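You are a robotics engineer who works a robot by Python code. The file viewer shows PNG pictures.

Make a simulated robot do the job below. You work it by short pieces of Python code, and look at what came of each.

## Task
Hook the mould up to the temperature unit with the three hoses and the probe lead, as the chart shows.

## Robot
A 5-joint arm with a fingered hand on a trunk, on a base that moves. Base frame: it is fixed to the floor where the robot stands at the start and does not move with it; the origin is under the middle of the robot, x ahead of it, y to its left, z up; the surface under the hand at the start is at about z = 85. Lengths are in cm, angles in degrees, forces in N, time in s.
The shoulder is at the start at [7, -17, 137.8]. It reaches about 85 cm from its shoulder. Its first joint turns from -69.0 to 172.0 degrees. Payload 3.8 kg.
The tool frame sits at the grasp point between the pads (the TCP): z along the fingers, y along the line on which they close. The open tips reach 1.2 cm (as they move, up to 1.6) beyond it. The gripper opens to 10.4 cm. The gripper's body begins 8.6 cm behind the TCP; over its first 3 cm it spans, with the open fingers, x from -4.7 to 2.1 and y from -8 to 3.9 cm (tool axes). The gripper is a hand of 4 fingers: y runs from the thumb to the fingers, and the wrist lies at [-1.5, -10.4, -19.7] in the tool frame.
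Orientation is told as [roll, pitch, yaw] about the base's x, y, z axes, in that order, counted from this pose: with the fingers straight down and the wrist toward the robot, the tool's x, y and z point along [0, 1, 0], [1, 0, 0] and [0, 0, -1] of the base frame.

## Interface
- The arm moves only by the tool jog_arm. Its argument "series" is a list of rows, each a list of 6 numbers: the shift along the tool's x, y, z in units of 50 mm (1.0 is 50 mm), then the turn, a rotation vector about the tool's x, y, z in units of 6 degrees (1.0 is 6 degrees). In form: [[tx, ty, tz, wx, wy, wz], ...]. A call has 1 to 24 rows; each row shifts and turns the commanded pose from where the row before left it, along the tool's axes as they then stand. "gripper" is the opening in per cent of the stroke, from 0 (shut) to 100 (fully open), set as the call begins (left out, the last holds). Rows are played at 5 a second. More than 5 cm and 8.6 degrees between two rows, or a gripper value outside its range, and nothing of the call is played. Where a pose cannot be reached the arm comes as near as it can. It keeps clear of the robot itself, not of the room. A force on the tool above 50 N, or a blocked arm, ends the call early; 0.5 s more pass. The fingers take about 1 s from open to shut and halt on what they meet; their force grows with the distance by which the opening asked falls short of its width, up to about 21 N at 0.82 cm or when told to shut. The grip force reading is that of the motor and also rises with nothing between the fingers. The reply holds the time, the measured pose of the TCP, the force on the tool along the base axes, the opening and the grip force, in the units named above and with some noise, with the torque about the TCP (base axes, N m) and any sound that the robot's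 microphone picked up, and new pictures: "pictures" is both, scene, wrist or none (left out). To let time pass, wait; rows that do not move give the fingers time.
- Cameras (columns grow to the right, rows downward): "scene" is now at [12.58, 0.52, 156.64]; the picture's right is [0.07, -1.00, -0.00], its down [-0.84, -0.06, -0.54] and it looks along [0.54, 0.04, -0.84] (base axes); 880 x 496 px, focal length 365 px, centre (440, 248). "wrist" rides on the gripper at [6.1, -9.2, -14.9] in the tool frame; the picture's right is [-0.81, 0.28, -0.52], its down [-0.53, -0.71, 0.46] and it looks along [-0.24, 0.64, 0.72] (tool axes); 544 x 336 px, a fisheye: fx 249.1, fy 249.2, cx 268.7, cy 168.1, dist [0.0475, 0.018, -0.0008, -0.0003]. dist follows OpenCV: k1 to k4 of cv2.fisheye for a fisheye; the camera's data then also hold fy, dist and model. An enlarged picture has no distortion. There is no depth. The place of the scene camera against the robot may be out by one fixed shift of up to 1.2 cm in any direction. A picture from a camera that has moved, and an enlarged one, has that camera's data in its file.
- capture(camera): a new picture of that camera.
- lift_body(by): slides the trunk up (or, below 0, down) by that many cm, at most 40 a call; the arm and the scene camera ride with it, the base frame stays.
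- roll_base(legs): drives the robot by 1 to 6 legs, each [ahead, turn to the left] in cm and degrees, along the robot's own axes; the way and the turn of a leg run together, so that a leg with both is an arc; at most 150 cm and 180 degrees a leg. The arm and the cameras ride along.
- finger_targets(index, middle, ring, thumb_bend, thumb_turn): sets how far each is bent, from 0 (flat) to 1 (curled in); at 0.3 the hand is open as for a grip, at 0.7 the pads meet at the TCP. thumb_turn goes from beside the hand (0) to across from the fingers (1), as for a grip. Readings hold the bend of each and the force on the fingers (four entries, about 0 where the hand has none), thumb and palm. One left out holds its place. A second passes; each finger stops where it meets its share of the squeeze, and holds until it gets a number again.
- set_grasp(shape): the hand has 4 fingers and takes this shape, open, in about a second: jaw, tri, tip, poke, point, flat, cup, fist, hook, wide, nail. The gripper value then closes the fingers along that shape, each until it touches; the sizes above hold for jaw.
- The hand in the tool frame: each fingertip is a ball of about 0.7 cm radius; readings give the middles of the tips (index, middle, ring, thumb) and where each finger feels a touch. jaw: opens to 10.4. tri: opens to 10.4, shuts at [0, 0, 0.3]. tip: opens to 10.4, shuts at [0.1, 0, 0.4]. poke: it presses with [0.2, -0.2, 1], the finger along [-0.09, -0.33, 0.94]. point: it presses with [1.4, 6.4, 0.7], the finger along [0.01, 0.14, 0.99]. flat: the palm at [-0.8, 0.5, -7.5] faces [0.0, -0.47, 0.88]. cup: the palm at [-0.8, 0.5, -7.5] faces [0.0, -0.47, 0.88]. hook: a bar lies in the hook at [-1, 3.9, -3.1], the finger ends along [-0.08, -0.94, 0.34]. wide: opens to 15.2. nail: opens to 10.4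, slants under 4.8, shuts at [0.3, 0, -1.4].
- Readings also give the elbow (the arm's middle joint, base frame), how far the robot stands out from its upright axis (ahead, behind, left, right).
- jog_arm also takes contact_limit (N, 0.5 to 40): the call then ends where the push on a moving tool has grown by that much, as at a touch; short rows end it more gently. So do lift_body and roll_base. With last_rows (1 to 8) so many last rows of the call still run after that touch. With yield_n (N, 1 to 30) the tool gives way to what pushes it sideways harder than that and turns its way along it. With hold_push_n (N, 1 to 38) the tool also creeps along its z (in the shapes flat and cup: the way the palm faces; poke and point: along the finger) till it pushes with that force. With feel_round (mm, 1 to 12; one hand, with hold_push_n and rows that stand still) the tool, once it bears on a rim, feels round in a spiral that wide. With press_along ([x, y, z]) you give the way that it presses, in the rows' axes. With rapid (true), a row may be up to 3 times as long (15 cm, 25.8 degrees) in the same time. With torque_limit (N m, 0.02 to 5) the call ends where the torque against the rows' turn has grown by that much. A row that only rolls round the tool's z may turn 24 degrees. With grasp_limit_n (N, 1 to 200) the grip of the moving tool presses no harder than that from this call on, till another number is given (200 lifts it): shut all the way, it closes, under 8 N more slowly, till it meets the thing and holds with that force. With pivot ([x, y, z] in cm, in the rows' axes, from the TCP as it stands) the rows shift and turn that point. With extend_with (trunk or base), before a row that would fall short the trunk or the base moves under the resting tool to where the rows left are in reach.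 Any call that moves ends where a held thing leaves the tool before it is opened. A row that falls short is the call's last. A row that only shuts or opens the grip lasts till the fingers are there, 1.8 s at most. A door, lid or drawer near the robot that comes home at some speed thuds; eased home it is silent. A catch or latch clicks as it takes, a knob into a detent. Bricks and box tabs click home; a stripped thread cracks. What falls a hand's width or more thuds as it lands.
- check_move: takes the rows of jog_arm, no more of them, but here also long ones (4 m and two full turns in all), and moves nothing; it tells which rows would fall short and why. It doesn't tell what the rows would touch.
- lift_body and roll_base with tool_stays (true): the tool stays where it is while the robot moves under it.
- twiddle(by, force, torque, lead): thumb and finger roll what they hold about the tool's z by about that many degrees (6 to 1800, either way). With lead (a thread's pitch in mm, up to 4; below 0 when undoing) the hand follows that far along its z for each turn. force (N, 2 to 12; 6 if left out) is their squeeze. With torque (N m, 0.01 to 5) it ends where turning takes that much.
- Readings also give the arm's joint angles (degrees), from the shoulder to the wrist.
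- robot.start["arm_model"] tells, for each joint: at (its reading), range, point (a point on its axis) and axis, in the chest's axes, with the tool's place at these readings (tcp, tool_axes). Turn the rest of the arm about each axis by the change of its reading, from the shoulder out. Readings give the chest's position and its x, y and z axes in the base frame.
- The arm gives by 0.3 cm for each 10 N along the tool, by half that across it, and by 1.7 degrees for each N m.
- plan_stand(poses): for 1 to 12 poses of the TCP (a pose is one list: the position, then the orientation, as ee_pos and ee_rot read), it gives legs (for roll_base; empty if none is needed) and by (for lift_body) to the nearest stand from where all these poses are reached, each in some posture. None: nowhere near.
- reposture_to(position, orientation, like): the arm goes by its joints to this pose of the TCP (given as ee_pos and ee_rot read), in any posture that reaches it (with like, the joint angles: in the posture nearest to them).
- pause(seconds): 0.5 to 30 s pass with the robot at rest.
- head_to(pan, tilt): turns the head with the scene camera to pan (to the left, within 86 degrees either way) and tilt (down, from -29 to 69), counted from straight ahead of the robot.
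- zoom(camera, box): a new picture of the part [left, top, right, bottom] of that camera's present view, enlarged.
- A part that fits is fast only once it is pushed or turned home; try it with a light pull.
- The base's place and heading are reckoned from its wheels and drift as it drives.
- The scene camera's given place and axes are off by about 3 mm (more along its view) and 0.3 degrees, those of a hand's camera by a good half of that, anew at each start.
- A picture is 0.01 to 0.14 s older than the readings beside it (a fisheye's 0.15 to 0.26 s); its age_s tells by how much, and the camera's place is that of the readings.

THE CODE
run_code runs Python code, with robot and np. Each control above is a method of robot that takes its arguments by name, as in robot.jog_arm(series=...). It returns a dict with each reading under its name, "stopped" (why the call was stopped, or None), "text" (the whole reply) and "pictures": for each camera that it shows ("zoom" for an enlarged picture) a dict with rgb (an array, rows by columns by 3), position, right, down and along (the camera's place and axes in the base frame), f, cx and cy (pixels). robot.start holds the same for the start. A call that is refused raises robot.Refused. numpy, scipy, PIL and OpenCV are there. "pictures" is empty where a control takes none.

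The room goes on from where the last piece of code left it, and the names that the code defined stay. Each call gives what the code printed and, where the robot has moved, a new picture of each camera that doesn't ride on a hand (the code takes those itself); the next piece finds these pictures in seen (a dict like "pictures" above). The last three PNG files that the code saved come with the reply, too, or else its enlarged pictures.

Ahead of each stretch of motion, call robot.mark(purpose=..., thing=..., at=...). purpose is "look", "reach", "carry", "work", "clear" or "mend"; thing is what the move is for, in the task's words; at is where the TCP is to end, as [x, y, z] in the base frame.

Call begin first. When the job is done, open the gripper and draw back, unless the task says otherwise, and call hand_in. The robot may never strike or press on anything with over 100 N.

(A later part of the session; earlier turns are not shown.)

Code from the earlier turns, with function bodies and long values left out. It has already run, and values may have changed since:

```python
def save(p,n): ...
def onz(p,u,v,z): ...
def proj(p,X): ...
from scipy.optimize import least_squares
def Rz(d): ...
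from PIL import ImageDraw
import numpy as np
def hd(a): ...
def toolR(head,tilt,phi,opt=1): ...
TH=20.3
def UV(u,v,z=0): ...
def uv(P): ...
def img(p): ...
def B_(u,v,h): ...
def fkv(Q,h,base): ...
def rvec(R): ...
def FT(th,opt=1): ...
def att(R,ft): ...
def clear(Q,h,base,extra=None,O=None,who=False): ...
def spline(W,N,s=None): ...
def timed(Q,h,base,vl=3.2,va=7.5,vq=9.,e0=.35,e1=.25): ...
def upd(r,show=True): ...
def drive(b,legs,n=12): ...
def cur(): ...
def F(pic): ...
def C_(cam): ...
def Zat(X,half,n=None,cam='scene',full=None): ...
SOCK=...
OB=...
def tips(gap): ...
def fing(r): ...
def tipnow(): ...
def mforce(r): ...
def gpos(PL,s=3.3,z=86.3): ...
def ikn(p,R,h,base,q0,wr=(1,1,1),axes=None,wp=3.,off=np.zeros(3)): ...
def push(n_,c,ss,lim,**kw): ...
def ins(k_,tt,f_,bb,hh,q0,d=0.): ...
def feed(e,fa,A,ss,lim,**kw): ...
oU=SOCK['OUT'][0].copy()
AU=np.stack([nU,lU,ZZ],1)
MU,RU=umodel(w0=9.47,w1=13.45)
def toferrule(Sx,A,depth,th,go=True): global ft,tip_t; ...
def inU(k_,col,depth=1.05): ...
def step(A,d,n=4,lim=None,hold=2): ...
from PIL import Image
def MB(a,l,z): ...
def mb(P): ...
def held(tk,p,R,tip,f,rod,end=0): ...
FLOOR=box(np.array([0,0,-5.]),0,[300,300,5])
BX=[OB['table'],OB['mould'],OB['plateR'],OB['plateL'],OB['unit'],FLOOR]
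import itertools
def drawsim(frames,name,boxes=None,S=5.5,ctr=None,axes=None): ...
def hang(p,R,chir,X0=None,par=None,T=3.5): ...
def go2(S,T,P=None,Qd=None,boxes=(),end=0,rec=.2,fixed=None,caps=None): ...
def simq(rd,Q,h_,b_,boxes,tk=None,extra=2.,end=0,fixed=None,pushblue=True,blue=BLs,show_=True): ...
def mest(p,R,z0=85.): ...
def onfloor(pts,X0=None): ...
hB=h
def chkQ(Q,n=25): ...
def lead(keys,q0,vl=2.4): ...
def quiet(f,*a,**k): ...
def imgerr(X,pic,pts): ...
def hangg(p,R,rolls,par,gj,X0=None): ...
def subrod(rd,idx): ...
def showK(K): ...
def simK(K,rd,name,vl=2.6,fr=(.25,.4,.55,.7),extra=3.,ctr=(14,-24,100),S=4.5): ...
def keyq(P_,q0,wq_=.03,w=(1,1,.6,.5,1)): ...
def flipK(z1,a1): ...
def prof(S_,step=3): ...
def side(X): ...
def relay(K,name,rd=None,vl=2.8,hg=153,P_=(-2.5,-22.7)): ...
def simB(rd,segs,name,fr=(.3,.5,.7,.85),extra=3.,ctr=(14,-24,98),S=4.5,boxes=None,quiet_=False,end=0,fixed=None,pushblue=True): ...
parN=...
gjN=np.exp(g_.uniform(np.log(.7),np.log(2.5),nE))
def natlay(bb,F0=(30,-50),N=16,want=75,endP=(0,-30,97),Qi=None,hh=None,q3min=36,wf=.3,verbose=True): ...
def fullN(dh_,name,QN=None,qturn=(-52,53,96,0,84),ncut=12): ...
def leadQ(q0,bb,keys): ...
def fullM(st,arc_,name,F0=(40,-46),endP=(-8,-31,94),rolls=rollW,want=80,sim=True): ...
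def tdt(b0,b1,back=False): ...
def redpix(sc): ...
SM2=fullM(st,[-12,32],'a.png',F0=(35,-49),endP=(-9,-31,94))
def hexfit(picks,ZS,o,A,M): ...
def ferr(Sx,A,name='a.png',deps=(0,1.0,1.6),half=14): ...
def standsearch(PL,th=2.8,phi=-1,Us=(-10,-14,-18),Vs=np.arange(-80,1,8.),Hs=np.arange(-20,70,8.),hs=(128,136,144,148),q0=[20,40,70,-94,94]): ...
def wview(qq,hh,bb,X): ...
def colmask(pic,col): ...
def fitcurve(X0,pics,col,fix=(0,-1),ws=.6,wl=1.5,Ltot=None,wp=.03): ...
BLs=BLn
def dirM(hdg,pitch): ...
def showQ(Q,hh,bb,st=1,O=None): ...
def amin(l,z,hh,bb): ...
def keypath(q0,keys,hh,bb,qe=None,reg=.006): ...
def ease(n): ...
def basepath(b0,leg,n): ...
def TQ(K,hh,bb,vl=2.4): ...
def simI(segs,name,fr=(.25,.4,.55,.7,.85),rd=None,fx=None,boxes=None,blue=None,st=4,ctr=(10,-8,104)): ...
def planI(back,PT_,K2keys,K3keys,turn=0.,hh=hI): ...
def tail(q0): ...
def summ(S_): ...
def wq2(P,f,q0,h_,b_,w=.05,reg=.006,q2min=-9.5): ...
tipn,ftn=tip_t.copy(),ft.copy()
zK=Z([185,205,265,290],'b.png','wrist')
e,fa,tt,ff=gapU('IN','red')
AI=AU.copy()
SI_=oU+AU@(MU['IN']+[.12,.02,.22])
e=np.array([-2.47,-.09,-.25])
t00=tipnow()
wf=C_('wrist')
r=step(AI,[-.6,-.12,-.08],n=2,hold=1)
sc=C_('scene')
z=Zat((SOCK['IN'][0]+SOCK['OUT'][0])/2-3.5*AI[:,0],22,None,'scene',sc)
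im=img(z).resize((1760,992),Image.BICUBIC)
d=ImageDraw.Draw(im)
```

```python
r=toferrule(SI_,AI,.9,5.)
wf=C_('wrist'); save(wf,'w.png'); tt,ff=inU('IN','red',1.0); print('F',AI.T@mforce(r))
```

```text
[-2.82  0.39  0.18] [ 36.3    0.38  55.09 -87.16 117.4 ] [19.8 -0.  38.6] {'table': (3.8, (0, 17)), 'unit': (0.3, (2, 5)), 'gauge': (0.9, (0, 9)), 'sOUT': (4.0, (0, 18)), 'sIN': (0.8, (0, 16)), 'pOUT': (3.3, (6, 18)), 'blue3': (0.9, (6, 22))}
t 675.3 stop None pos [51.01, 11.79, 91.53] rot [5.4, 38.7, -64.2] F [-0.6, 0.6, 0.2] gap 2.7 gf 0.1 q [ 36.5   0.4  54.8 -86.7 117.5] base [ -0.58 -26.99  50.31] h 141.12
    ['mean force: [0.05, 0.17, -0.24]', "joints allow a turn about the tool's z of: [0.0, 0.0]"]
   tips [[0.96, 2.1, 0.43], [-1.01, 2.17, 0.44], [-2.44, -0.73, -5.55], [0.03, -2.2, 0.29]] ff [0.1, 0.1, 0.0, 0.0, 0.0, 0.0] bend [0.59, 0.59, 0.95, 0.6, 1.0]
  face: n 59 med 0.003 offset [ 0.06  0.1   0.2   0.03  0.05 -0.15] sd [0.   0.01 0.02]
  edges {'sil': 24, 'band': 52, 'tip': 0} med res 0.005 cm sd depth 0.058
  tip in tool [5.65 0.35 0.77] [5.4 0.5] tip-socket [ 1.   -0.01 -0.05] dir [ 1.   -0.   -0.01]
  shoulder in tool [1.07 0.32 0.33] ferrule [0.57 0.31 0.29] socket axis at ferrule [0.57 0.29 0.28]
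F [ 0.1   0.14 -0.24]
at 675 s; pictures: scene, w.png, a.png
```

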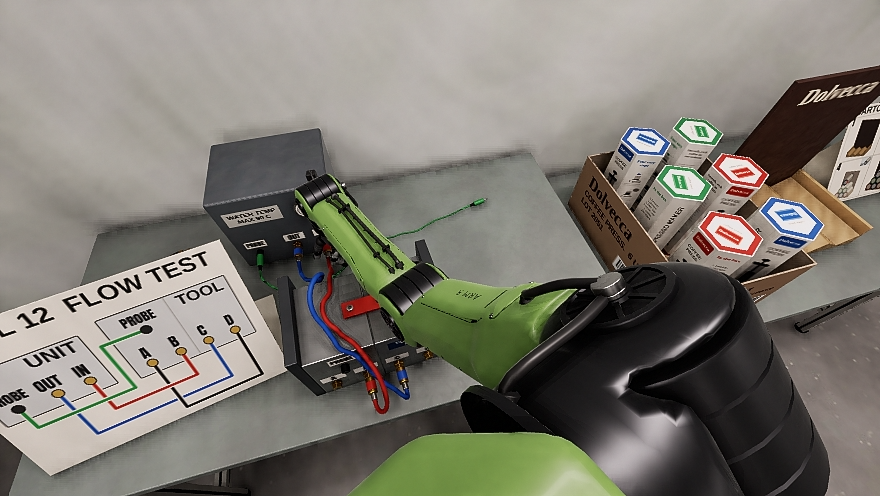

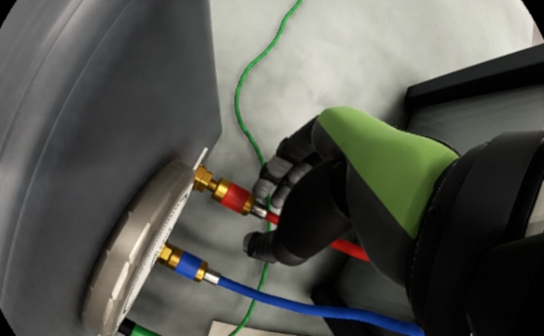

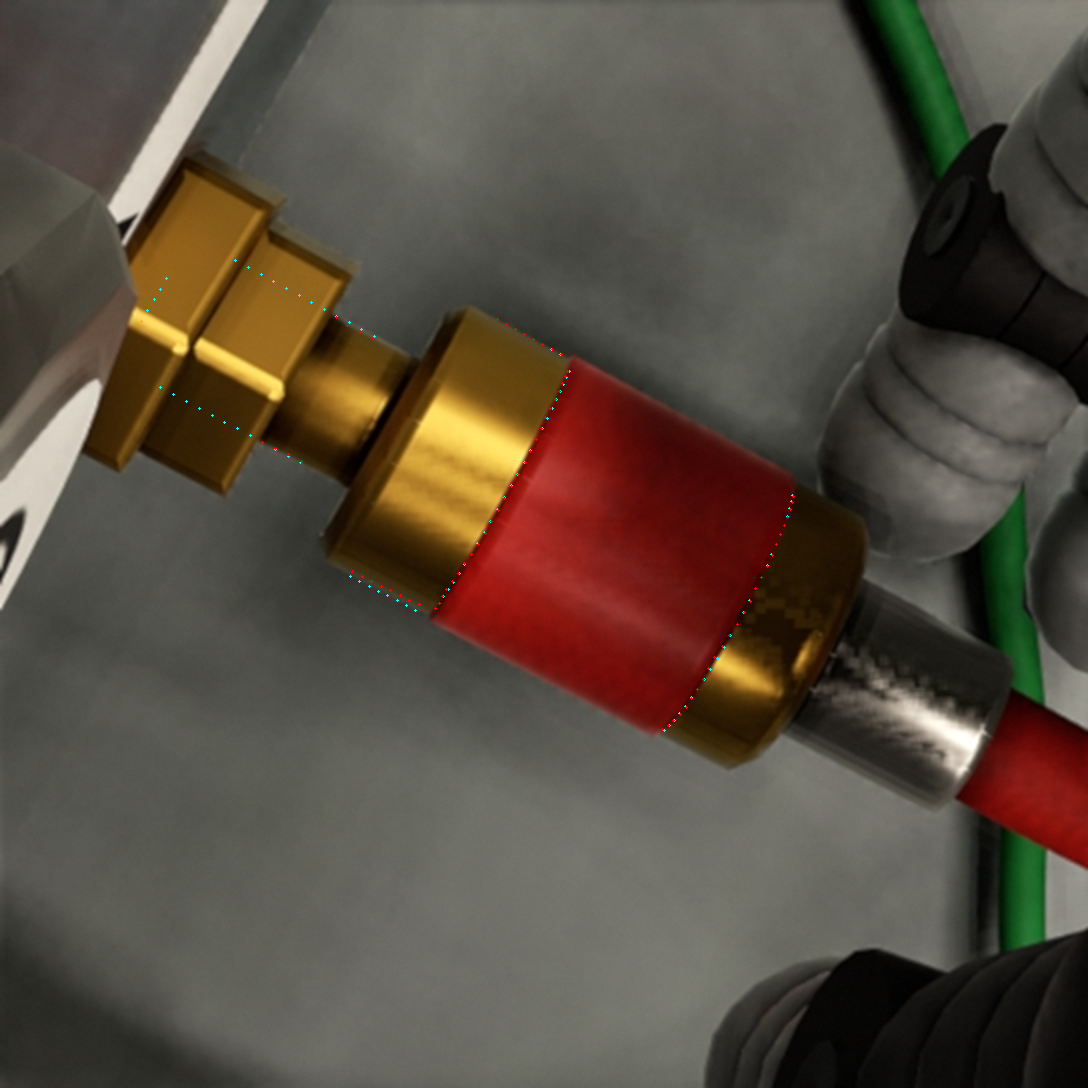

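```python
r=upd(robot.finger_targets(index=.84,middle=.56,thumb_bend=.775,thumb_turn=.945)); fing(r); print('F',AI.T@mforce(r))
r=step(AI,[1.15,-.05,.08]); fing(r)
wf=C_('wrist'); z=Zat(SI_-3*AI[:,0],44,'b.png','wrist',wf)
```

```text
t 676.5 stop None pos [50.95, 11.8, 91.57] rot [5.4, 38.7, -64.1] F [-4.0, 1.3, 1.7] gap 0.56 gf 12.2 q [ 36.4   0.4  54.9 -86.8 117.4] base [ -0.69 -26.94  50.33] h 141.07
    ['mean force: [-1.34, 0.12, 0.16]', 'touch: [[0.76, 1.2, 0.37], -, -, [0.72, 0.0, 0.21]]']
   tips [[0.79, 1.62, 0.38], [-1.09, 2.41, 0.4], [-2.44, -0.73, -5.55], [0.68, -0.51, 0.32]] ff [11.2, 0.0, 0.1, 0.1, 13.5, 0.0] bend [0.64, 0.56, 0.95, 0.72, 0.99]
F [-1.22  0.57  0.16]
t 677.8 stop None pos [51.14, 11.85, 91.47] rot [4.5, 38.0, -64.2] F [-16.0, -5.8, 0.9] gap 0.54 gf 16.1 q [ 38.3   0.6  51.2 -86.  117. ] base [ -1.01 -26.97  50.32] h 141.19
    ['mean force: [-15.17, -5.6, 1.3]', 'touch: [[0.76, 1.16, 0.26], -, -, [0.8, -0.11, 0.3]]', "joints allow a turn about the tool's z of: [0.0, 0.0]"]
cmd [ 1.15 -0.05  0.08] moved [ 0.12  0.03 -0.1 ] F [-16.17  -0.14   1.3 ] ff 14.1 17.4 [0.77, 1.51, 0.4] [0.52, -0.49, 0.24]
   tips [[0.77, 1.51, 0.4], [-1.09, 2.41, 0.4], [-2.44, -0.73, -5.55], [0.52, -0.49, 0.24]] ff [14.1, 0.0, 0.1, 0.1, 17.4, 0.1] bend [0.64, 0.56, 0.95, 0.72, 0.99]
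at 678 s; pictures: scene, b.png
```

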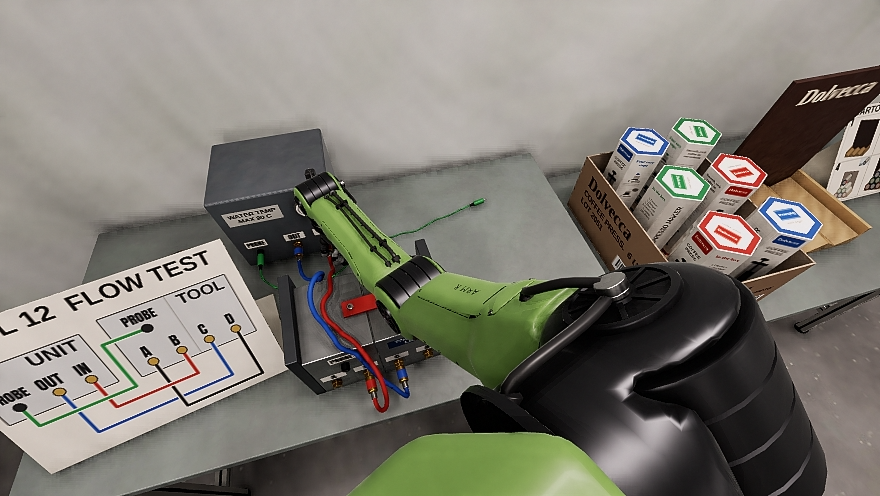

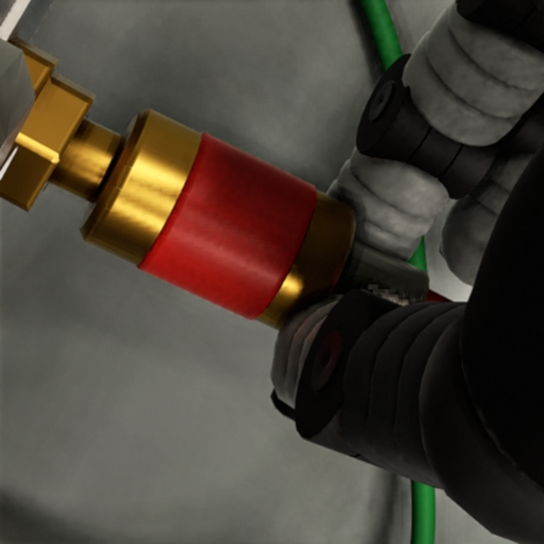

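```python
r=step(AI,[1.45,-.05,.22],lim=24); fing(r)
wf=C_('wrist'); z=Zat(SI_-2.2*AI[:,0],44,'b.png','wrist',wf)
```

```text
t 679.4 stop None pos [51.73, 12.33, 91.58] rot [3.8, 37.7, -64.6] F [-28.0, -10.5, 1.2] gap 0.47 gf 22.0 q [ 41.8   0.8  44.7 -83.8 116.8] base [ -1.28 -27.17  50.33] h 141.15
    ['mean force: [-27.24, -10.63, 1.43]', 'touch: [[0.83, 1.2, 0.2], -, -, [0.79, -0.22, 0.28]]', "joints allow a turn about the tool's z of: [0.0, 0.0]", 'heard: snap']
cmd [ 1.45 -0.05  0.22] moved [ 0.64  0.1  -0.11] F [-29.23  -0.8    1.43] ff 21.6 21.6 [0.58, 1.54, 0.37] [0.47, -0.46, 0.16]
   tips [[0.58, 1.54, 0.37], [-1.09, 2.41, 0.4], [-2.44, -0.73, -5.55], [0.47, -0.46, 0.16]] ff [21.6, 0.0, 0.0, 0.0, 21.6, 0.0] bend [0.64, 0.56, 0.95, 0.73, 0.99]
at 679 s; pictures: scene, b.png
```

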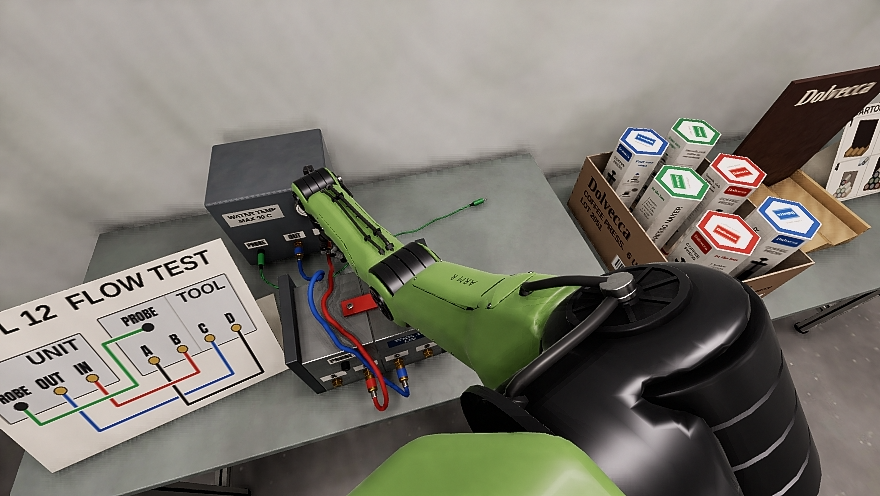

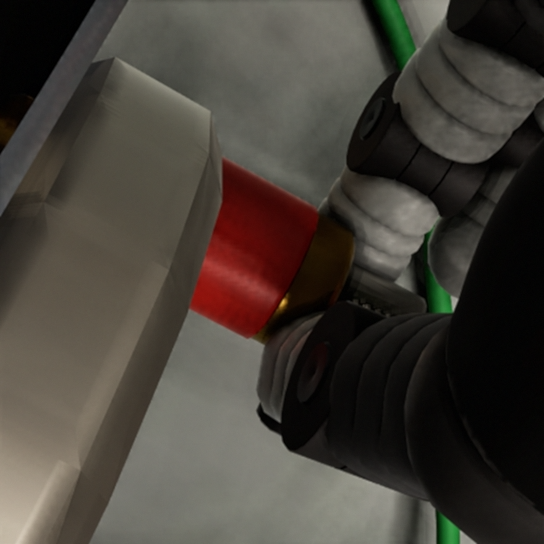

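```python
r=step(AI,[-2.45,.08,-.28],n=4,hold=2); fing(r)
wf=C_('wrist'); save(wf,'w.png'); z=Zat(SI_-2.2*AI[:,0],44,'b.png','wrist',wf)
```

```text
t 680.7 stop None pos [51.04, 11.86, 91.59] rot [5.6, 38.8, -63.6] F [-0.6, 3.7, 0.5] gap 0.51 gf 12.4 q [ 36.6   0.4  54.8 -86.7 117. ] base [ -0.57 -26.88  50.3 ] h 141.01
    ['mean force: [-1.61, 4.15, 0.12]', 'touch: [[0.81, 1.17, 0.3], -, -, [1.52, -0.14, 0.28]]', "joints allow a turn about the tool's z of: [0.0, 0.0]"]
cmd [-2.45  0.08 -0.28] moved [-0.49 -0.07  0.3 ] F [-0.11  4.45  0.12] ff 9.0 15.2 [0.78, 1.5, 0.4] [1.36, -0.32, 0.21]
   tips [[0.78, 1.5, 0.4], [-1.09, 2.41, 0.4], [-2.44, -0.73, -5.55], [1.36, -0.32, 0.21]] ff [9.0, 0.0, 0.0, 0.0, 15.2, 0.0] bend [0.64, 0.56, 0.95, 0.73, 0.96]
at 681 s; pictures: scene, w.png, b.png
```

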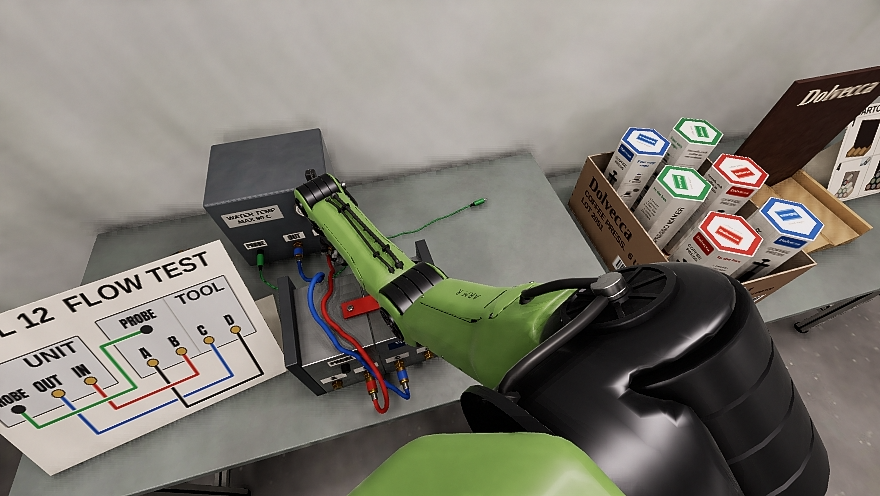

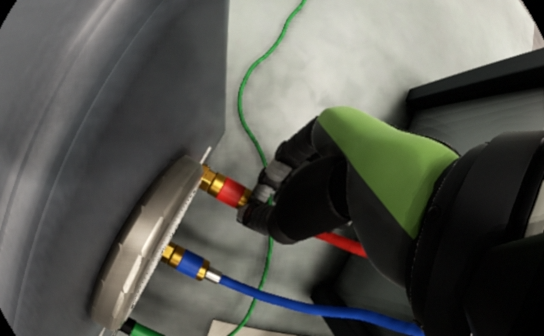

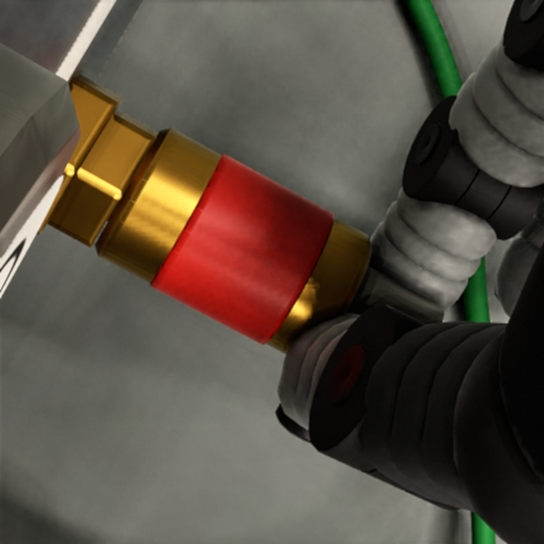

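```python
OB['pIN']=(SOCK['IN'][0]-2.1*hd(19.75),AU.copy(),np.array([2.1,.85,.85]))
pk=[(322,55),(305,86),(290,115),(265,160),(235,203),(197,255),(182,308),(160,352),(152,385),(160,420),(180,443),(198,443),(212,425),(225,398),(255,370),(288,330),(298,288),(325,228),(350,180),(368,148),(384,118)]
PK=np.array([onz(F(zK),u,v,85.55 if 0<i<len(pk)-1 else 85.9) for i,(u,v) in enumerate(pk)])
print(np.array([uv(x) for x in PK]).round(1).tolist()); print('core',np.linalg.norm(np.diff(PK[1:-1],axis=0),axis=1).sum())
for a_,b_ in ((0,1),(-1,-2)):
    d=PK[a_]-PK[b_]; an=np.degrees(np.arctan2(d[1],d[0])); print(PK[b_].round(1),an,(PK[b_]+5.8*hd(an)).round(1))
print('table corner',uv(onz(F(zK),32,50,85.05)),uv(onz(F(zK),190,540,85.05)))
for k in ('chart','foot','strut'):
    c,A_,e_=OB[k]; print(k,[mb(c+A_@(e_*np.array(s))).round(0).tolist() for s in itertools.product((-1,1),repeat=3)])
```

```text
[[67.4, 22.6], [66.8, 24.6], [66.1, 26.3], [65.1, 28.9], [64.3, 31.9], [63.4, 35.7], [61.6, 38.0], [60.4, 40.6], [59.2, 41.9], [57.4, 42.2], [55.7, 41.4], [55.2, 40.2], [55.5, 38.8], [56.2, 37.3], [56.4, 34.8], [57.0, 31.8], [58.4, 30.2], [60.0, 27.1], [61.2, 24.5], [61.9, 22.7], [62.5, 20.8]]
core 43.27980890382697
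[54.1 46.3 85.6] -54.85780568532418 [57.5 41.6 85.6]
[50.2 42.7 85.6] -53.24780269725786 [53.7 38.1 85.6]
table corner [81.29 42.74] [51.47 43.49]
chart [[8.0, 15.0, 86.0], [23.0, 17.0, 112.0], [2.0, 56.0, 86.0], [17.0, 58.0, 112.0], [8.0, 15.0, 85.0], [23.0, 17.0, 111.0], [3.0, 56.0, 85.0], [17.0, 58.0, 111.0]]
foot [[8.0, 15.0, 85.0], [8.0, 15.0, 85.0], [2.0, 56.0, 85.0], [2.0, 56.0, 85.0], [27.0, 17.0, 85.0], [27.0, 17.0, 85.0], [21.0, 59.0, 85.0], [21.0, 59.0, 85.0]]
strut [[11.0, 32.0, 85.0], [11.0, 32.0, 105.0], [10.0, 40.0, 85.0], [10.0, 40.0, 105.0], [25.0, 34.0, 85.0], [25.0, 34.0, 105.0], [24.0, 42.0, 85.0], [24.0, 42.0, 105.0]]
at 681 s; pictures: none, as the robot has not moved
```

```python
PK1=(np.array([57.5,41.6,86.1]),-54.5); PK2=(np.array([53.75,38.05,86.1]),-53.7)
OB['apronL']=(UV(50,41,80),Rz(TH),np.array([32,1.5,3.]))
for nm,PL in (('P2',PK2),('P1',PK1)):
    print(nm,uv(PL[0]).round(1))
    for s in standsearch(PL,Us=(20,30,40),Vs=(72.,78.,85.),hs=(132,140,147)): print('  ',s)
```

```text
P2 [63.6 17. ]
   (30, 72.0, np.float64(-6.2), 140, [22.0, 28.0, 54.0, -108.0, 141.0], 2.1)
   (40, 72.0, np.float64(-11.1), 147, [12.0, 25.0, 56.0, -98.0, 142.0], 5.8)
   (40, 78.0, np.float64(-14.8), 140, [17.0, 30.0, 60.0, -105.0, 134.0], 4.1)
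   (40, 78.0, np.float64(-10.5), 147, [21.0, 29.0, 37.0, -88.0, 136.0], 5.8)
   (40, 85.0, np.float64(-16.4), 132, [26.0, 37.0, 57.0, -109.0, 124.0], 5.8)
P1 [68.4 19.1]
   (30, 72.0, np.float64(-2.0), 140, [28.0, 27.0, 44.0, -106.0, 143.0], 1.0)
   (40, 72.0, np.float64(-7.3), 147, [16.0, 24.0, 50.0, -98.0, 145.0], 1.0)
   (40, 78.0, np.float64(-10.9), 140, [21.0, 29.0, 55.0, -106.0, 137.0], 1.0)
   (40, 85.0, np.float64(-12.3), 132, [29.0, 36.0, 53.0, -110.0, 128.0], 1.0)
at 681 s; pictures: none, as the robot has not moved
```

```python
XK=quiet(onfloor,PK); XK[:,2]=0
def hangk(p,R,chir,rolls,par,gj):
    X0=XK if chir>0 else XK[::-1]*[1,-1,1]
    rd=hang(p,R,chir,X0=X0,par=par,T=2.0); a=-2*np.arctan2(rd.q0c[3],rd.q0c[0]); ro=np.radians(rolls)[:,None]
    rd.q0c=np.stack([np.cos(a/2),0*a,np.sin(ro)*np.sin(a/2),-np.cos(ro)*np.sin(a/2)]); rd.k=np.stack([rd.k*np.array(gj)[:,None],rd.k,rd.k]); tk=np.array([0,1.])
    P_,Q_=held(tk,np.repeat(p[None],2,0),np.repeat(R[None],2,0),tipn,ftn,rd)
    for k in range(14): go2(rd,.25,P_,Q_,boxes=[FLOOR]); rd.v*=.3
    rd.v*=0; rd.t=0; return rd
RLs=np.array([MB(*x) for x in [(-4.2,0,89.5),(-7.5,-.7,92),(-7.3,-2,96.5),(-4,-3,100.5),(0,-2.5,103)]])
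FRONT=np.vstack([RLs[::-1],[MB(0,0,89.5)],[MB(1.5,0,89.5)],[MB(1.5,-6,89.5)],BLs[:6]])
tipn,ftn=np.array([3.3,-.1,.45]),FT(2.5); parK=parN[:10]; gjK=gjN[:10]; rollK=np.linspace(-40,20,10)
def simK(rd,segs,name,fr=(.3,.5,.7,.85),end=0,fixed=None,st=6,boxes=None,extra=2.5,ctr=(6,-14,96),S=5):
    ns=[max(np.atleast_2d(s_[0]).shape[0],np.atleast_2d(s_[2]).shape[0],np.size(s_[1])) for s_ in segs]; Q=np.vstack([np.broadcast_to(s_[0],(n,5)) for s_,n in zip(segs,ns)])
    Hs=np.concatenate([np.broadcast_to(s_[1],n) for s_,n in zip(segs,ns)]); Bs=np.vstack([np.broadcast_to(s_[2],(n,3)) for s_,n in zip(segs,ns)])
    r2,o,M=quiet(simq,rd,Q,Hs,Bs,boxes or BX+[OB['pC'],OB['pB'],OB['sD']],extra=extra,end=end,fixed=fixed,pushblue=False,blue=FRONT); n=len(Q); T=np.array([np.linalg.norm(x[2],axis=1) for x in o[1:]])
    for i in list(range(st-1,len(M),st))+[len(M)-1]: j=min(i,n-1); sl=slice(max(i-st+1,0),i+1); print('t%.1f'%o[i+1][0],mb(fkv(Q[j],Hs[j],Bs[j])[0]).round(0),'pitch %.1f..%.1f yaw %.1f..%.1f pull %.1f'%(M[sl,:,1].min(),M[sl,:,1].max(),M[sl,:,2].min(),M[sl,:,2].max(),T[sl].max()))
    X=o[-1][1]; j0,j1=(-1,-2) if end==0 else (0,1); print('other plug',[(tuple(int(round(v)) for v in mb(x[j1])),int(np.degrees(np.arctan2(*(x[j0]-x[j1])[1::-1]))-22.9)) for x in X]); print('knee',[mb(x[12]).round(0).astype(int).tolist() for x in X])
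    drawsim([o[int(n*x)] for x in fr]+[o[-1]],name,ctr=ctr,S=S); Image.open(name).save(name); return r2,o,M
bL=B_(-16.8,-31.8,33.3); QN=np.array(SM2[0])
for st_ in ((-24.5,-36,64),(-24,-34,62),(-22,-36,62),(-24,-40,66)):
    print(st_,ins('A',tipn,ftn,B_(*st_),hB,[8,13,80,-108,150],d=-1.5),ins('A',tipn,ftn,B_(*st_),hB,[8,13,80,-108,150],d=1.0)[:2])
for arc_ in ([-8,30],[-6,30],[-8,33],[-4,28]):
    b2=drive(bL,[arc_],1)[-1]; print(arc_,uv(b2).round(1),b2[2]-TH,mb(fkv(QN[-1],hB,b2)[0]).round(0),ins('A',tipn,ftn,b2,hB,[8,13,80,-108,150],d=1.0)[:2])
```

```text
(-24.5, -36, 64) (array([   6.03,   12.02,   83.53, -105.78,  149.58]), np.float64(17.2), np.float64(3.0839317317213547e-06)) (array([   9.77,   13.69,   77.79, -105.5 ,  148.04]), np.float64(15.0))
(-24, -34, 62) (array([   3.11,   11.55,   87.42, -105.23,  148.46]), np.float64(18.6), np.float64(6.154661918809478e-06)) (array([   6.9 ,   13.22,   81.92, -105.33,  147.03]), np.float64(16.3))
(-22, -36, 62) (array([   1.89,    9.05,   89.87, -102.77,  149.49]), np.float64(22.9), np.float64(8.899263895900745e-06)) (array([   5.83,   10.79,   84.5 , -103.61,  148.26]), np.float64(20.2))
(-24, -40, 66) (array([   9.63,   10.91,   79.42, -104.31,  151.31]), np.float64(18.7), np.float64(1.8496307358673127e-06)) (array([  13.44,   12.62,   73.37, -103.91,  149.75]), np.float64(16.4))
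[-8, 30] [-22.1 -37.7] 63.3 [-10. -18.  94.] (array([   7.74,   10.74,   82.07, -103.49,  149.18]), np.float64(20.0))
[-6, 30] [-20.7 -36.2] 63.3 [ -9. -17.  94.] (array([   4.35,   10.54,   86.36, -104.48,  149.83]), np.float64(19.9))
[-8, 33] [-21.9 -37.8] 66.3 [-10. -16.  94.] (array([   8.22,   12.32,   80.41, -106.52,  151.14]), np.float64(15.7))
[-4, 28] [-19.5 -34.7] 61.3 [ -8. -17.  94.] (array([   0.68,    9.25,   91.19, -102.97,  148.95]), np.float64(22.7))
at 681 s; pictures: none, as the robot has not moved
```

```python
arcA=[-9,34]; bA=drive(bL,[arcA],1)[-1]; print(uv(bA),bA[2]-TH)
def leadA(q0,bb,keys,k_='A',d=-1.5):
    KQ=[np.array(q0,float)]
    for P_,hg,pt,w_ in keys: KQ.append(wq2(MB(*P_),dirM(hg,pt),KQ[-1],hB,bb,w=w_,reg=.004))
    return KQ+[ins(k_,tipn,ftn,bb,hB,KQ[-1],d=d)[0]]
keysA=[((-12.5,-10,91.5),110,8,.08),((-14.5,-3,91),80,5,.1),((-13.5,3.5,90.7),50,3,.12),((-9.5,7.6,90.2),22,1,.15),((-6.5,7,89.8),5,0,.15)]
KA=leadA(QN[-1],bA,keysA); showQ(KA,hB,bA,O={k:OB[k] for k in OB if not k.startswith('blue')})
Q1=timed(spline(list(QN[:-1:2])+[QN[-1]],40),hB,bL,vl=2.6,vq=10); Ba=basepath(bL,arcA,12); Q2=timed(spline(KA,30),hB,bA,vl=2.4,vq=10,e1=.2)
p_,R_,_=fkv(QN[0],hB,bL); RK={c:hangk(p_,R_,c,rollK,parK,gjK) for c in (-1,1)}; SK={}
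for c,nm in ((-1,'a.png'),(1,'b.png')):
    print('chir',c); SK[c]=simK(RK[c],[(Q1,hB,bL),(Q1[-1],hB,Ba),(Q2,hB,bA)],nm,fr=(.25,.45,.62,.75,.88))
for nm in ('a.png','b.png'): Image.open(nm).resize((1800,600)).save(nm)
```

```text
[-22.46 -38.62] 67.3
[-59  48  91  30  61] [-10.5 -16.6  94.1] hdgM -198 pitch 25 phi -14 {}
[-45  29 118 -50  72] [-12.5 -10.   91.5] hdgM 110 pitch 8 phi 12 {}
[-28  15 116 -79  85] [-14.5  -3.   91. ] hdgM 80 pitch 5 phi 23 {}
[-15   9 108 -91 109] [-13.5   3.5  90.7] hdgM 50 pitch 3 phi 29 {}
[ -3   9  96 -97 134] [-9.5  7.6 90.2] hdgM 22 pitch 1 phi 28 {}
[   4   10   88 -103  149] [-6.5  7.  89.8] hdgM 5 pitch 0 phi 22 {'pB': 1.0}
[   6   11   83 -107  153] [-5.   5.8 89.8] hdgM 0 pitch 0 phi 17 {'sA': 1.5, 'pB': -0.4}
chir -1
t1.2 [ 34. -40. 144.] pitch 0.2..1.2 yaw 1.5..1.8 pull 0.7
t2.4 [ 26. -32. 135.] pitch 0.8..1.5 yaw 0.6..1.8 pull 0.7
t3.6 [ 14. -29. 126.] pitch 0.2..2.3 yaw -0.4..1.7 pull 0.4
t4.8 [  2. -28. 116.] pitch 0.8..2.1 yaw -0.1..1.9 pull 0.4
t6.0 [ -8. -28. 105.] pitch 0.1..1.5 yaw -0.9..1.1 pull 0.3
t7.2 [-11. -31.  94.] pitch -0.2..1.9 yaw -1.6..-0.1 pull 0.2
t8.4 [ -9. -25.  94.] pitch -0.2..1.5 yaw -1.5..0.8 pull 0.3
t9.6 [-11. -17.  94.] pitch 0.2..0.8 yaw -0.6..1.0 pull 0.2
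t10.8 [-12. -13.  92.] pitch 0.1..0.6 yaw -1.0..0.7 pull 0.2
t12.0 [-13.  -7.  91.] pitch 0.0..0.6 yaw -2.2..-0.8 pull 0.3
t13.2 [-14.   3.  91.] pitch -0.4..0.2 yaw -3.0..-1.5 pull 0.3
t14.4 [-7.  8. 90.] pitch -0.5..0.3 yaw -3.2..-1.6 pull 0.2
t15.6 [-5.  6. 90.] pitch 0.1..0.5 yaw -2.0..-1.1 pull 0.1
t16.8 [-5.  6. 90.] pitch 0.2..0.5 yaw -1.9..-1.2 pull 0.1
t17.3 [-5.  6. 90.] pitch 0.2..0.5 yaw -1.9..-1.2 pull 0.1
other plug [((-1, -28, 86), -65), ((1, -27, 86), -63), ((-1, -28, 86), -69), ((1, -27, 86), -60), ((4, -26, 86), -52), ((-2, -29, 86), -74), ((-1, -28, 86), -68), ((3, -27, 86), -55), ((2, -28, 86), -62), ((-3, -29, 86), -75)]
knee [[-4, -7, 86], [-4, -7, 86], [-3, -7, 86], [-3, -7, 86], [-3, -7, 86], [-3, -8, 86], [-3, -7, 86], [-3, -7, 86], [-3, -7, 86], [-3, -8, 86]]
chir 1
t1.2 [ 34. -40. 144.] pitch 0.2..1.2 yaw 1.5..2.0 pull 0.7
t2.4 [ 26. -32. 135.] pitch 0.5..1.4 yaw 1.1..1.9 pull 0.7
t3.6 [ 14. -29. 126.] pitch 0.4..1.5 yaw 1.2..1.8 pull 0.4
t4.8 [  2. -28. 116.] pitch 0.5..1.3 yaw 1.1..1.7 pull 0.4
t6.0 [ -8. -28. 105.] pitch -1.1..1.2 yaw -0.2..1.5 pull 0.4
t7.2 [-11. -31.  94.] pitch -2.4..1.5 yaw -1.5..0.6 pull 0.4
t8.4 [ -9. -25.  94.] pitch -3.0..1.2 yaw -1.2..1.1 pull 0.5
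t9.6 [-11. -17.  94.] pitch -2.1..1.4 yaw -0.3..2.4 pull 0.5
t10.8 [-12. -13.  92.] pitch -0.2..0.7 yaw -1.0..1.4 pull 0.2
t12.0 [-13.  -7.  91.] pitch -0.5..0.8 yaw -2.1..-0.1 pull 0.3
t13.2 [-14.   3.  91.] pitch -1.3..2.2 yaw -2.9..-0.7 pull 0.3
t14.4 [-7.  8. 90.] pitch -1.0..11.5 yaw -10.8..1.6 pull 3.7
t15.6 [-5.  6. 90.] pitch 0.8..9.0 yaw -5.8..2.4 pull 2.0
t16.8 [-5.  6. 90.] pitch 1.0..7.6 yaw -4.6..1.2 pull 1.2
t17.3 [-5.  6. 90.] pitch 1.0..6.9 yaw -3.8..1.0 pull 1.2
other plug [((-12, 12, 50), 111), ((-15, -11, 53), -91), ((-11, 15, 50), 72), ((-11, 19, 52), 79), ((1, -18, 86), -35), ((-17, -5, 52), -155), ((-13, -9, 54), -95), ((-8, -15, 86), -64), ((-8, -13, 86), -50), ((-15, 2, 51), -111)]
knee [[-16, 9, 70], [-16, 0, 71], [-15, 10, 70], [-15, 15, 72], [-17, -9, 81], [-12, 4, 70], [-14, 5, 70], [-16, -1, 73], [-19, 0, 75], [-14, 10, 71]]
at 681 s; pictures: a.png, b.png
```

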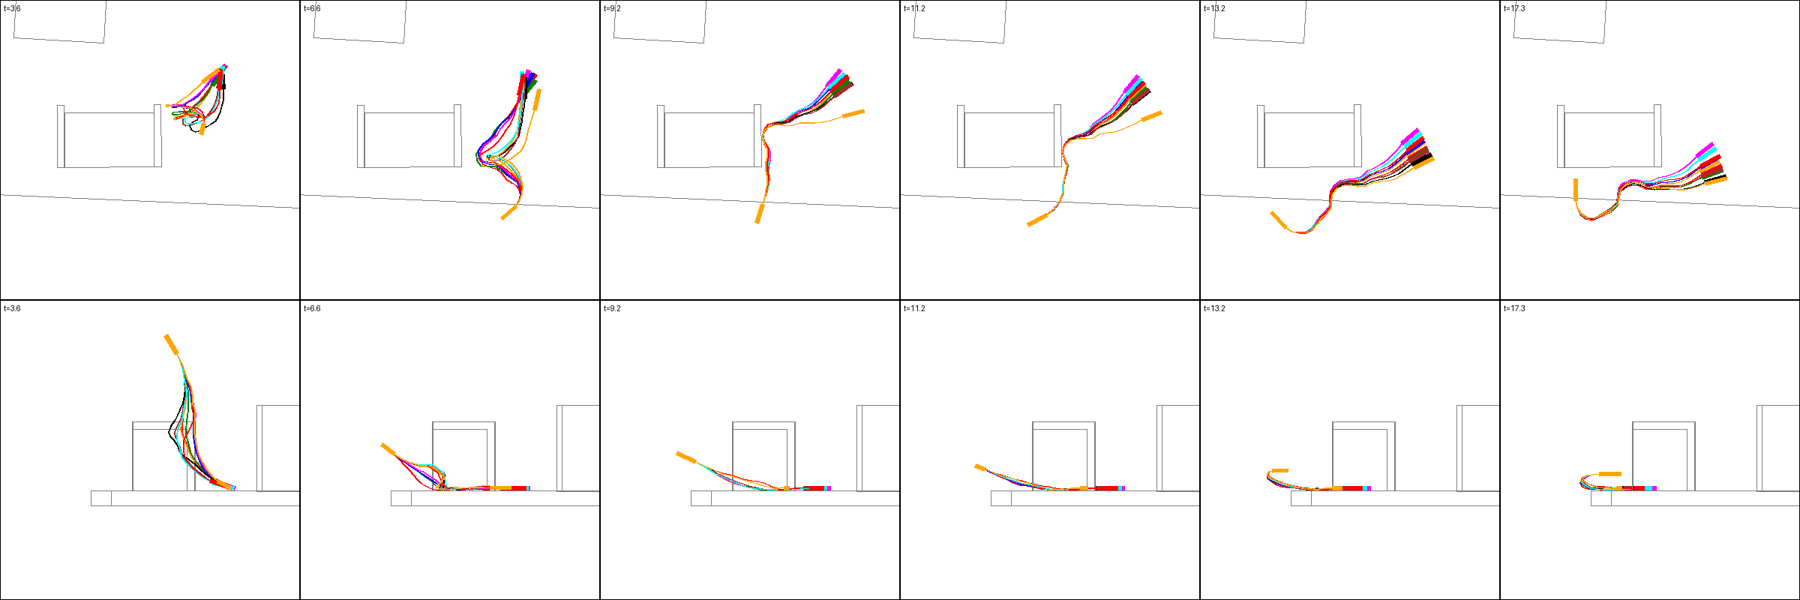

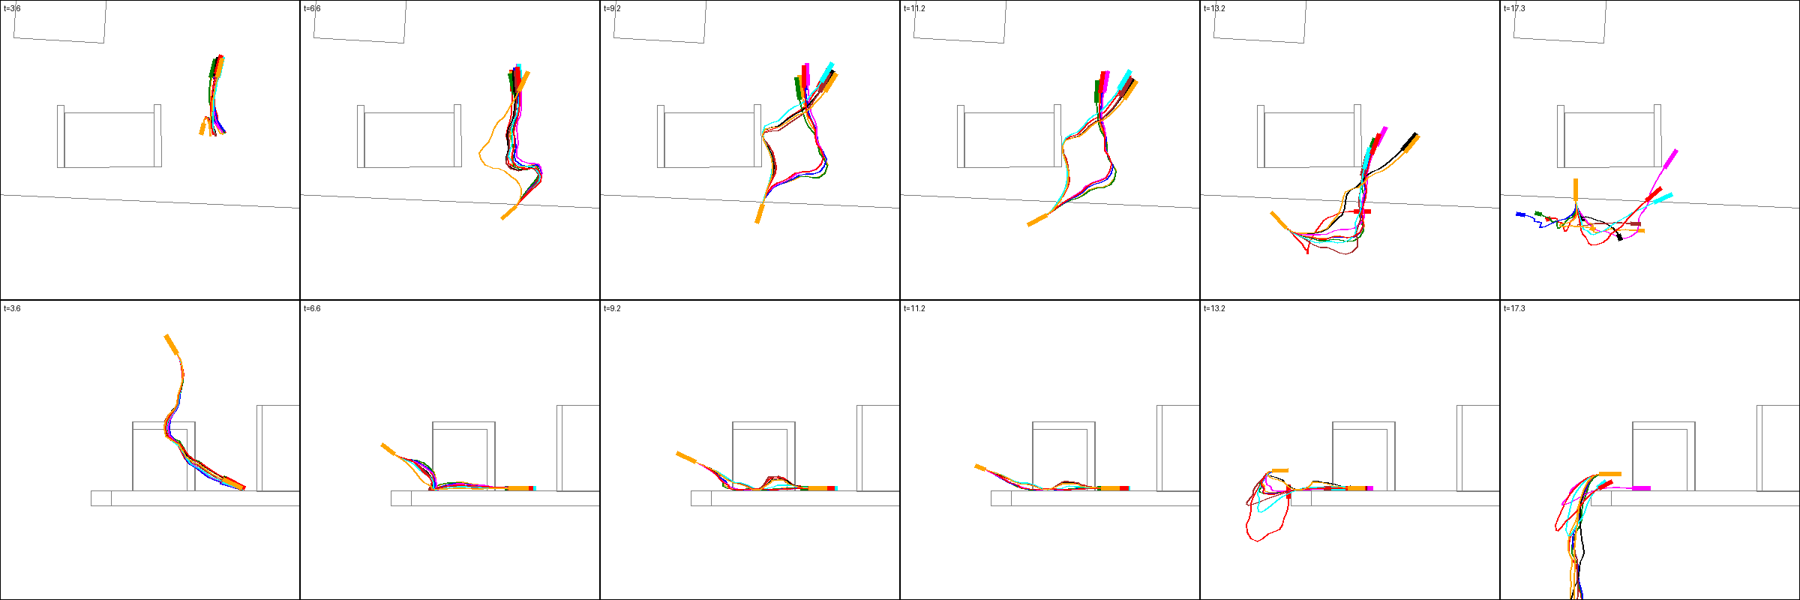

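```python
PLq=(np.r_[(MB(0.5,-28,86)+5.8*hd(-42))[:2],86.1],-42.)
for s in standsearch(PLq,Us=(-10,-18,-26),Vs=np.arange(-50,11,10.),hs=(136,142,148)): print(s)
for st_ in ((-14,-40,30),(-18,-30,10),(-18,-30,20),(-18,-30,30),(-22,-40,30),(-22,-30,20),(-25,-45,40),(-25,-50,50)):
    for hh in (142,148):
        qi,ph,er=ins('D',tipn,ftn,B_(*st_),hh,[0,10,90,-100,140],d=1.0); print(st_,hh,qi.round(0),ph,round(er,2))
```

```text
(-10, np.float64(-20.0), np.float64(11.5), 148, [7.0, 17.0, 65.0, -108.0, 157.0], 2.0)
(-10, np.float64(-10.0), np.float64(6.5), 148, [13.0, 22.0, 53.0, -100.0, 148.0], 2.0)
(-10, np.float64(0.0), np.float64(1.0), 142, [19.0, 29.0, 52.0, -102.0, 137.0], 1.7)
(-10, np.float64(10.0), np.float64(-0.6), 136, [29.0, 37.0, 41.0, -98.0, 126.0], 0.9)
(-18, np.float64(-30.0), np.float64(19.7), 148, [20.0, 13.0, 49.0, -106.0, 164.0], 2.0)
(-18, np.float64(-20.0), np.float64(15.3), 148, [23.0, 19.0, 41.0, -99.0, 156.0], 2.0)
(-18, np.float64(-10.0), np.float64(9.6), 142, [24.0, 25.0, 48.0, -106.0, 145.0], 2.0)
(-18, np.float64(0.0), np.float64(6.5), 136, [30.0, 33.0, 44.0, -105.0, 135.0], 1.4)
(-26, np.float64(-30.0), np.float64(22.0), 142, [33.0, 17.0, 38.0, -108.0, 161.0], 2.0)
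(-14, -40, 30) 142 [-12.  -5. 114. -97. 118.] 43.0 0.0
(-14, -40, 30) 148 [-12.  -4. 102. -86. 118.] 42.4 0.0
(-18, -30, 10) 142 [ -3.  -6. 105. -99.  99.] 43.0 0.0
(-18, -30, 10) 148 [ -3.  -5.  93. -87.  99.] 42.4 0.0
(-18, -30, 20) 142 [  -7.    1.  110. -102.  109.] 36.2 0.0
(-18, -30, 20) 148 [ -7.   1.  98. -90. 109.] 36.3 0.0
(-18, -30, 30) 142 [ -11.    8.  114. -105.  120.] 28.6 0.0
(-18, -30, 30) 148 [-11.   8. 102. -93. 120.] 29.6 0.0
(-22, -40, 30) 142 [   1.    0.  102. -101.  119.] 37.6 0.0
(-22, -40, 30) 148 [  1.   0.  90. -89. 119.] 37.7 0.0
(-22, -30, 20) 142 [  -0.    3.  104. -102.  109.] 34.7 0.0
(-22, -30, 20) 148 [ -0.   3.  92. -90. 109.] 35.0 0.0
(-25, -45, 40) 142 [   6.    5.   96. -104.  128.] 32.1 0.0
(-25, -45, 40) 148 [  6.   5.  84. -91. 128.] 32.7 0.0
(-25, -50, 50) 142 [   9.    9.   93. -107.  137.] 26.7 0.0
(-25, -50, 50) 148 [  8.   8.  81. -95. 137.] 27.7 0.0
at 681 s; pictures: none, as the robot has not moved
```

```python
q,h,b=cur(); print(uv(b),b[2]-TH,h)
bK=B_(39,75,-12); hK=145.
qgK=ikn(gpos(PK2,3.36,86.1),toolR(PK2[1],3,-1,1),hK,bK,np.array([15,27,55,-98,140.])); print(qgK.round(0),att(fkv(qgK,hK,bK)[1],FT(3)),clear(qgK,hK,bK,tips(3),who=True))
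def legsfit(b0,x0,bt,fixed_=()):
    def g(x):
        L=x.reshape(-1,2); P=drive(b0,L,10); e=P[-1]-bt; U=np.array([uv(y) for y in P]); dleg=np.linalg.norm(U-[21,40],axis=1)
        return np.r_[e*[3,3,3],np.maximum(U[U[:,1]<30,0]+10,0).sum(),np.maximum(-15-U[:,0],0).sum(),np.maximum(40-dleg,0).sum(),.02*(x-x0)]
    return least_squares(g,x0).x.reshape(-1,2)
LG=legsfit(b,np.array([0,70,62,0,72,-106,10,0.]),bK); print(LG.round(1)); BP=drive(b,LG,8); print([(np.round(uv(x)).tolist(),round(x[2]-TH)) for x in BP[::2]])
for qV in ([10,35,125,-105,135],[15,40,115,-105,135],[20,45,110,-100,135],[25,50,100,-100,135],[10,50,110,-100,140]):
    qV=np.array(qV,float); cl=[(v[0],k,i) for i,x in enumerate(BP) for k,v in clear(qV,hK,x,tips(3),who=True).items()]
    print(qV,'TCP z %.0f elbow z %.0f'%(fkv(qV,hK,b)[0][2],fkv(qV,hK,b)[2]['El'][2]),mb(fkv(qV,hK,b)[0]).round(0),uv(fkv(qV,hK,bK)[0]).round(0),min(cl+[(9,'',0)]),'umax %.0f'%max(uv(fkv(qV,hK,x)[0])[0] for x in BP),wview(qV,hK,bK,PK2[0]).round(0))
```

```text
[-10.4  -26.36] 23.97262925851837 141.01
[ 16.  27.  53. -98. 138.] [-53.8  -0.2  -0.6] {'table': (-0.1, (17,)), 'chart': (5.9, (25,)), 'apron': (3.0, (17,))}
[[   1.8   76.4]
 [  77.8  -11. ]
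 [  67.5 -122. ]
 [   7.5   20.6]]
[([-10.0, -26.0], 24), ([-10.0, -26.0], 43), ([-10.0, -26.0], 62), ([-10.0, -25.0], 81), ([-10.0, -25.0], 100), ([-13.0, -6.0], 98), ([-15.0, 14.0], 95), ([-16.0, 33.0], 92), ([-16.0, 52.0], 89), ([-12.0, 69.0], 59), ([0.0, 80.0], 28), ([17.0, 84.0], -2), ([33.0, 79.0], -33), ([34.0, 78.0], -27), ([36.0, 77.0], -22), ([38.0, 76.0], -17), ([39.0, 76.0], -12)]
[  10.   35.  125. -105.  135.] TCP z 119 elbow z 118 [ 26. -23. 119.] [81. 27.] (-0.3, 'wall', 32) umax 81 [[383. 176.]]
[  15.   40.  115. -105.  135.] TCP z 120 elbow z 121 [ 30. -29. 120.] [81. 20.] (-0.4, 'wall', 32) umax 81 [[387. 213.]]
[  20.   45.  110. -100.  135.] TCP z 125 elbow z 123 [ 34. -32. 125.] [82. 15.] (-1.8, 'wall', 32) umax 83 [[422. 239.]]
[  25.   50.  100. -100.  135.] TCP z 127 elbow z 126 [ 36. -39. 127.] [80.  8.] (0.4, 'wall', 32) umax 80 [[427. 270.]]
[  10.   50.  110. -100.  140.] TCP z 120 elbow z 124 [ 31. -37. 120.] [77. 13.] (3.3, 'wall', 32) umax 77 [[394. 271.]]
at 681 s; pictures: none, as the robot has not moved
```

```python
def g(x):
    p,R,k=fkv(x,hK,bK); return np.r_[(np.r_[uv(p),p[2]]-[62,25,116])*[.5,.3,1],.02*(x-[-10,45,115,-105,150]),.5*max(x[2]-134,0),.5*max(-106-x[3],0),.5*max(119-k['El'][2],0)]
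qV=least_squares(g,np.array([-10,45,115,-105,150.])).x
cl=[(v[0],k,i) for i,x in enumerate(BP) for k,v in clear(qV,hK,x,tips(3),who=True).items()]
print(qV.round(0),'TCP z %.0f elbow z %.0f'%(fkv(qV,hK,b)[0][2],fkv(qV,hK,b)[2]['El'][2]),mb(fkv(qV,hK,b)[0]).round(0),uv(fkv(qV,hK,bK)[0]).round(0),sorted(cl)[:4],wview(qV,hK,bK,PK2[0]).round(0))
p,R,_=fkv(q,h,b); W_=[q]
for P_,w in ((p-1.8*R[:,2]-.3*AI[:,0],.05),(p-4.5*R[:,2]-1.2*AI[:,0]+[0,0,1],.15),(MB(26,-6,104),.4),(MB(23,-16,111),.7)):
    ref=q+(qV-q)*w
    def g(x):
        pp,RR,_=fkv(x,h,b); return np.r_[pp-P_,.02*(x-ref),.5*max(x[2]-136,0),.5*max(-108-x[3],0),(.1 if w<.2 else 0)*np.degrees(rvec(RR@R.T))]
    W_.append(least_squares(g,W_[-1]).x)
W_.append(qV); QR=spline(W_,30)
for x in QR[::3].tolist()+[QR[-1]]: x=np.array(x); print(x.round(0),mb(fkv(x,h,b)[0]).round(1),{k:v[0] for k,v in clear(x,h,b,tips(3.3),who=True).items() if v[0]<3 and k[:4]!='blue'})
ck=chkQ(W_[1:]); print(ck)
```

```text
[ -30.   71.  135. -106.  143.] TCP z 116 elbow z 134 [ 15. -38. 116.] [63. 20.] [(2.7, 'chart', 25), (3.0, 'chart', 26), (3.3, 'chart', 6), (3.3, 'chart', 23)] [[240. 328.]]
[ 37.   0.  55. -87. 117.] [28.9  3.3 91.5] {'unit': 0.7, 'pOUT': 2.8, 'pIN': -0.1}
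[ 33.   2.  67. -96. 116.] [27.8  1.4 94.5] {'pIN': 2.2}
[  29.    3.   81. -102.  117.] [26.7 -0.3 97.7] {}
[  23.    5.   95. -102.  121.] [ 26.3  -2.7 100.8] {}
[ 15.   9. 108. -98. 126.] [ 26.   -6.3 104.3] {}
[  8.  17. 120. -93. 130.] [ 25.1 -10.8 108.1] {}
[  1.  26. 129. -90. 133.] [ 23.3 -15.3 110.8] {}
[ -7.  37. 134. -91. 136.] [ 20.9 -20.4 111. ] {}
[-15.  50. 136. -95. 139.] [ 18.4 -26.7 110.1] {}
[ -24.   63.  136. -102.  141.] [ 16.3 -33.7 110.3] {}
[ -30.   71.  135. -106.  143.] [ 15.3 -37.9 111.6] {}
ok
at 681 s; pictures: scene
```

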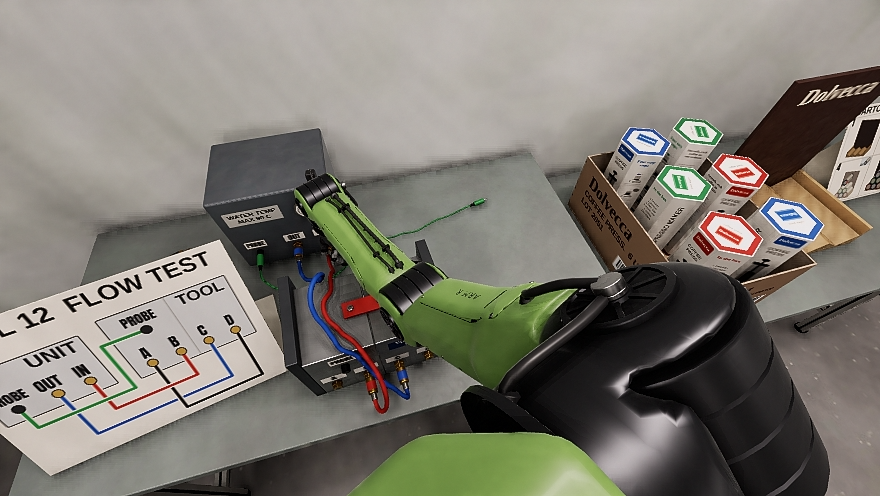

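```python
hK=hB; bK=B_(39.5,74,-11.5)
qgK=ikn(gpos(PK2,3.36,86.1),toolR(PK2[1],3,-1,1),hK,bK,np.array([15,27,55,-98,140.])); print(qgK.round(0),att(fkv(qgK,hK,bK)[1],FT(3)))
for qh in ([14,84,36,53,156],[14,100,36,53,156],[20,100,45,53,156],[25,100,55,50,156],[30,95,60,45,156],[30,110,78,-103,147],[35,100,70,40,160],[25,105,50,60,160]):
    qh=np.array(qh,float); p,R,_=fkv(qh,hK,bK); d=uv(p)-uv(bK); print(qh,uv(p).round(0),p[2].round(0),'r %.0f bearing %.0f'%(np.linalg.norm(d),np.degrees(np.arctan2(d[1],d[0]))+11.5),att(R,ftn),np.round(mest(p,R),1))
```

```text
[ 15.  26.  49. -94. 140.] [-53.9  -0.4  -0.2]
[ 14.  84.  36.  53. 156.] [71. -6.] 151.0 r 86 bearing -57 [128.1  67.5 -86. ] [0.1 1.7]
[ 14. 100.  36.  53. 156.] [67. -4.] 166.0 r 83 bearing -59 [113.8  53.1 -74.2] [0.7 2.6]
[ 20. 100.  45.  53. 156.] [69.  1.] 170.0 r 79 bearing -56 [126.3  49.1 -79.2] [0.6 2.9]
[ 25. 100.  55.  50. 156.] [71.  7.] 173.0 r 74 bearing -53 [134.6  44.8 -81.9] [0.5 3.2]
[ 30.  95.  60.  45. 156.] [72.  8.] 174.0 r 74 bearing -52 [143.6  45.  -88.6] [-0.1  3.2]
[  30.  110.   78. -103.  147.] [41. -5.] 178.0 r 79 bearing -77 [102.2  88.4  -2.2] [-0.1  0. ]
[ 35. 100.  70.  40. 160.] [71. 15.] 180.0 r 67 bearing -50 [146.6  40.3 -89.2] [-0.   3.5]
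[ 25. 105.  50.  60. 160.] [67.  8.] 176.0 r 71 bearing -55 [134.8  43.7 -76.9] [0.7 3.2]
at 681 s; pictures: none, as the robot has not moved
```

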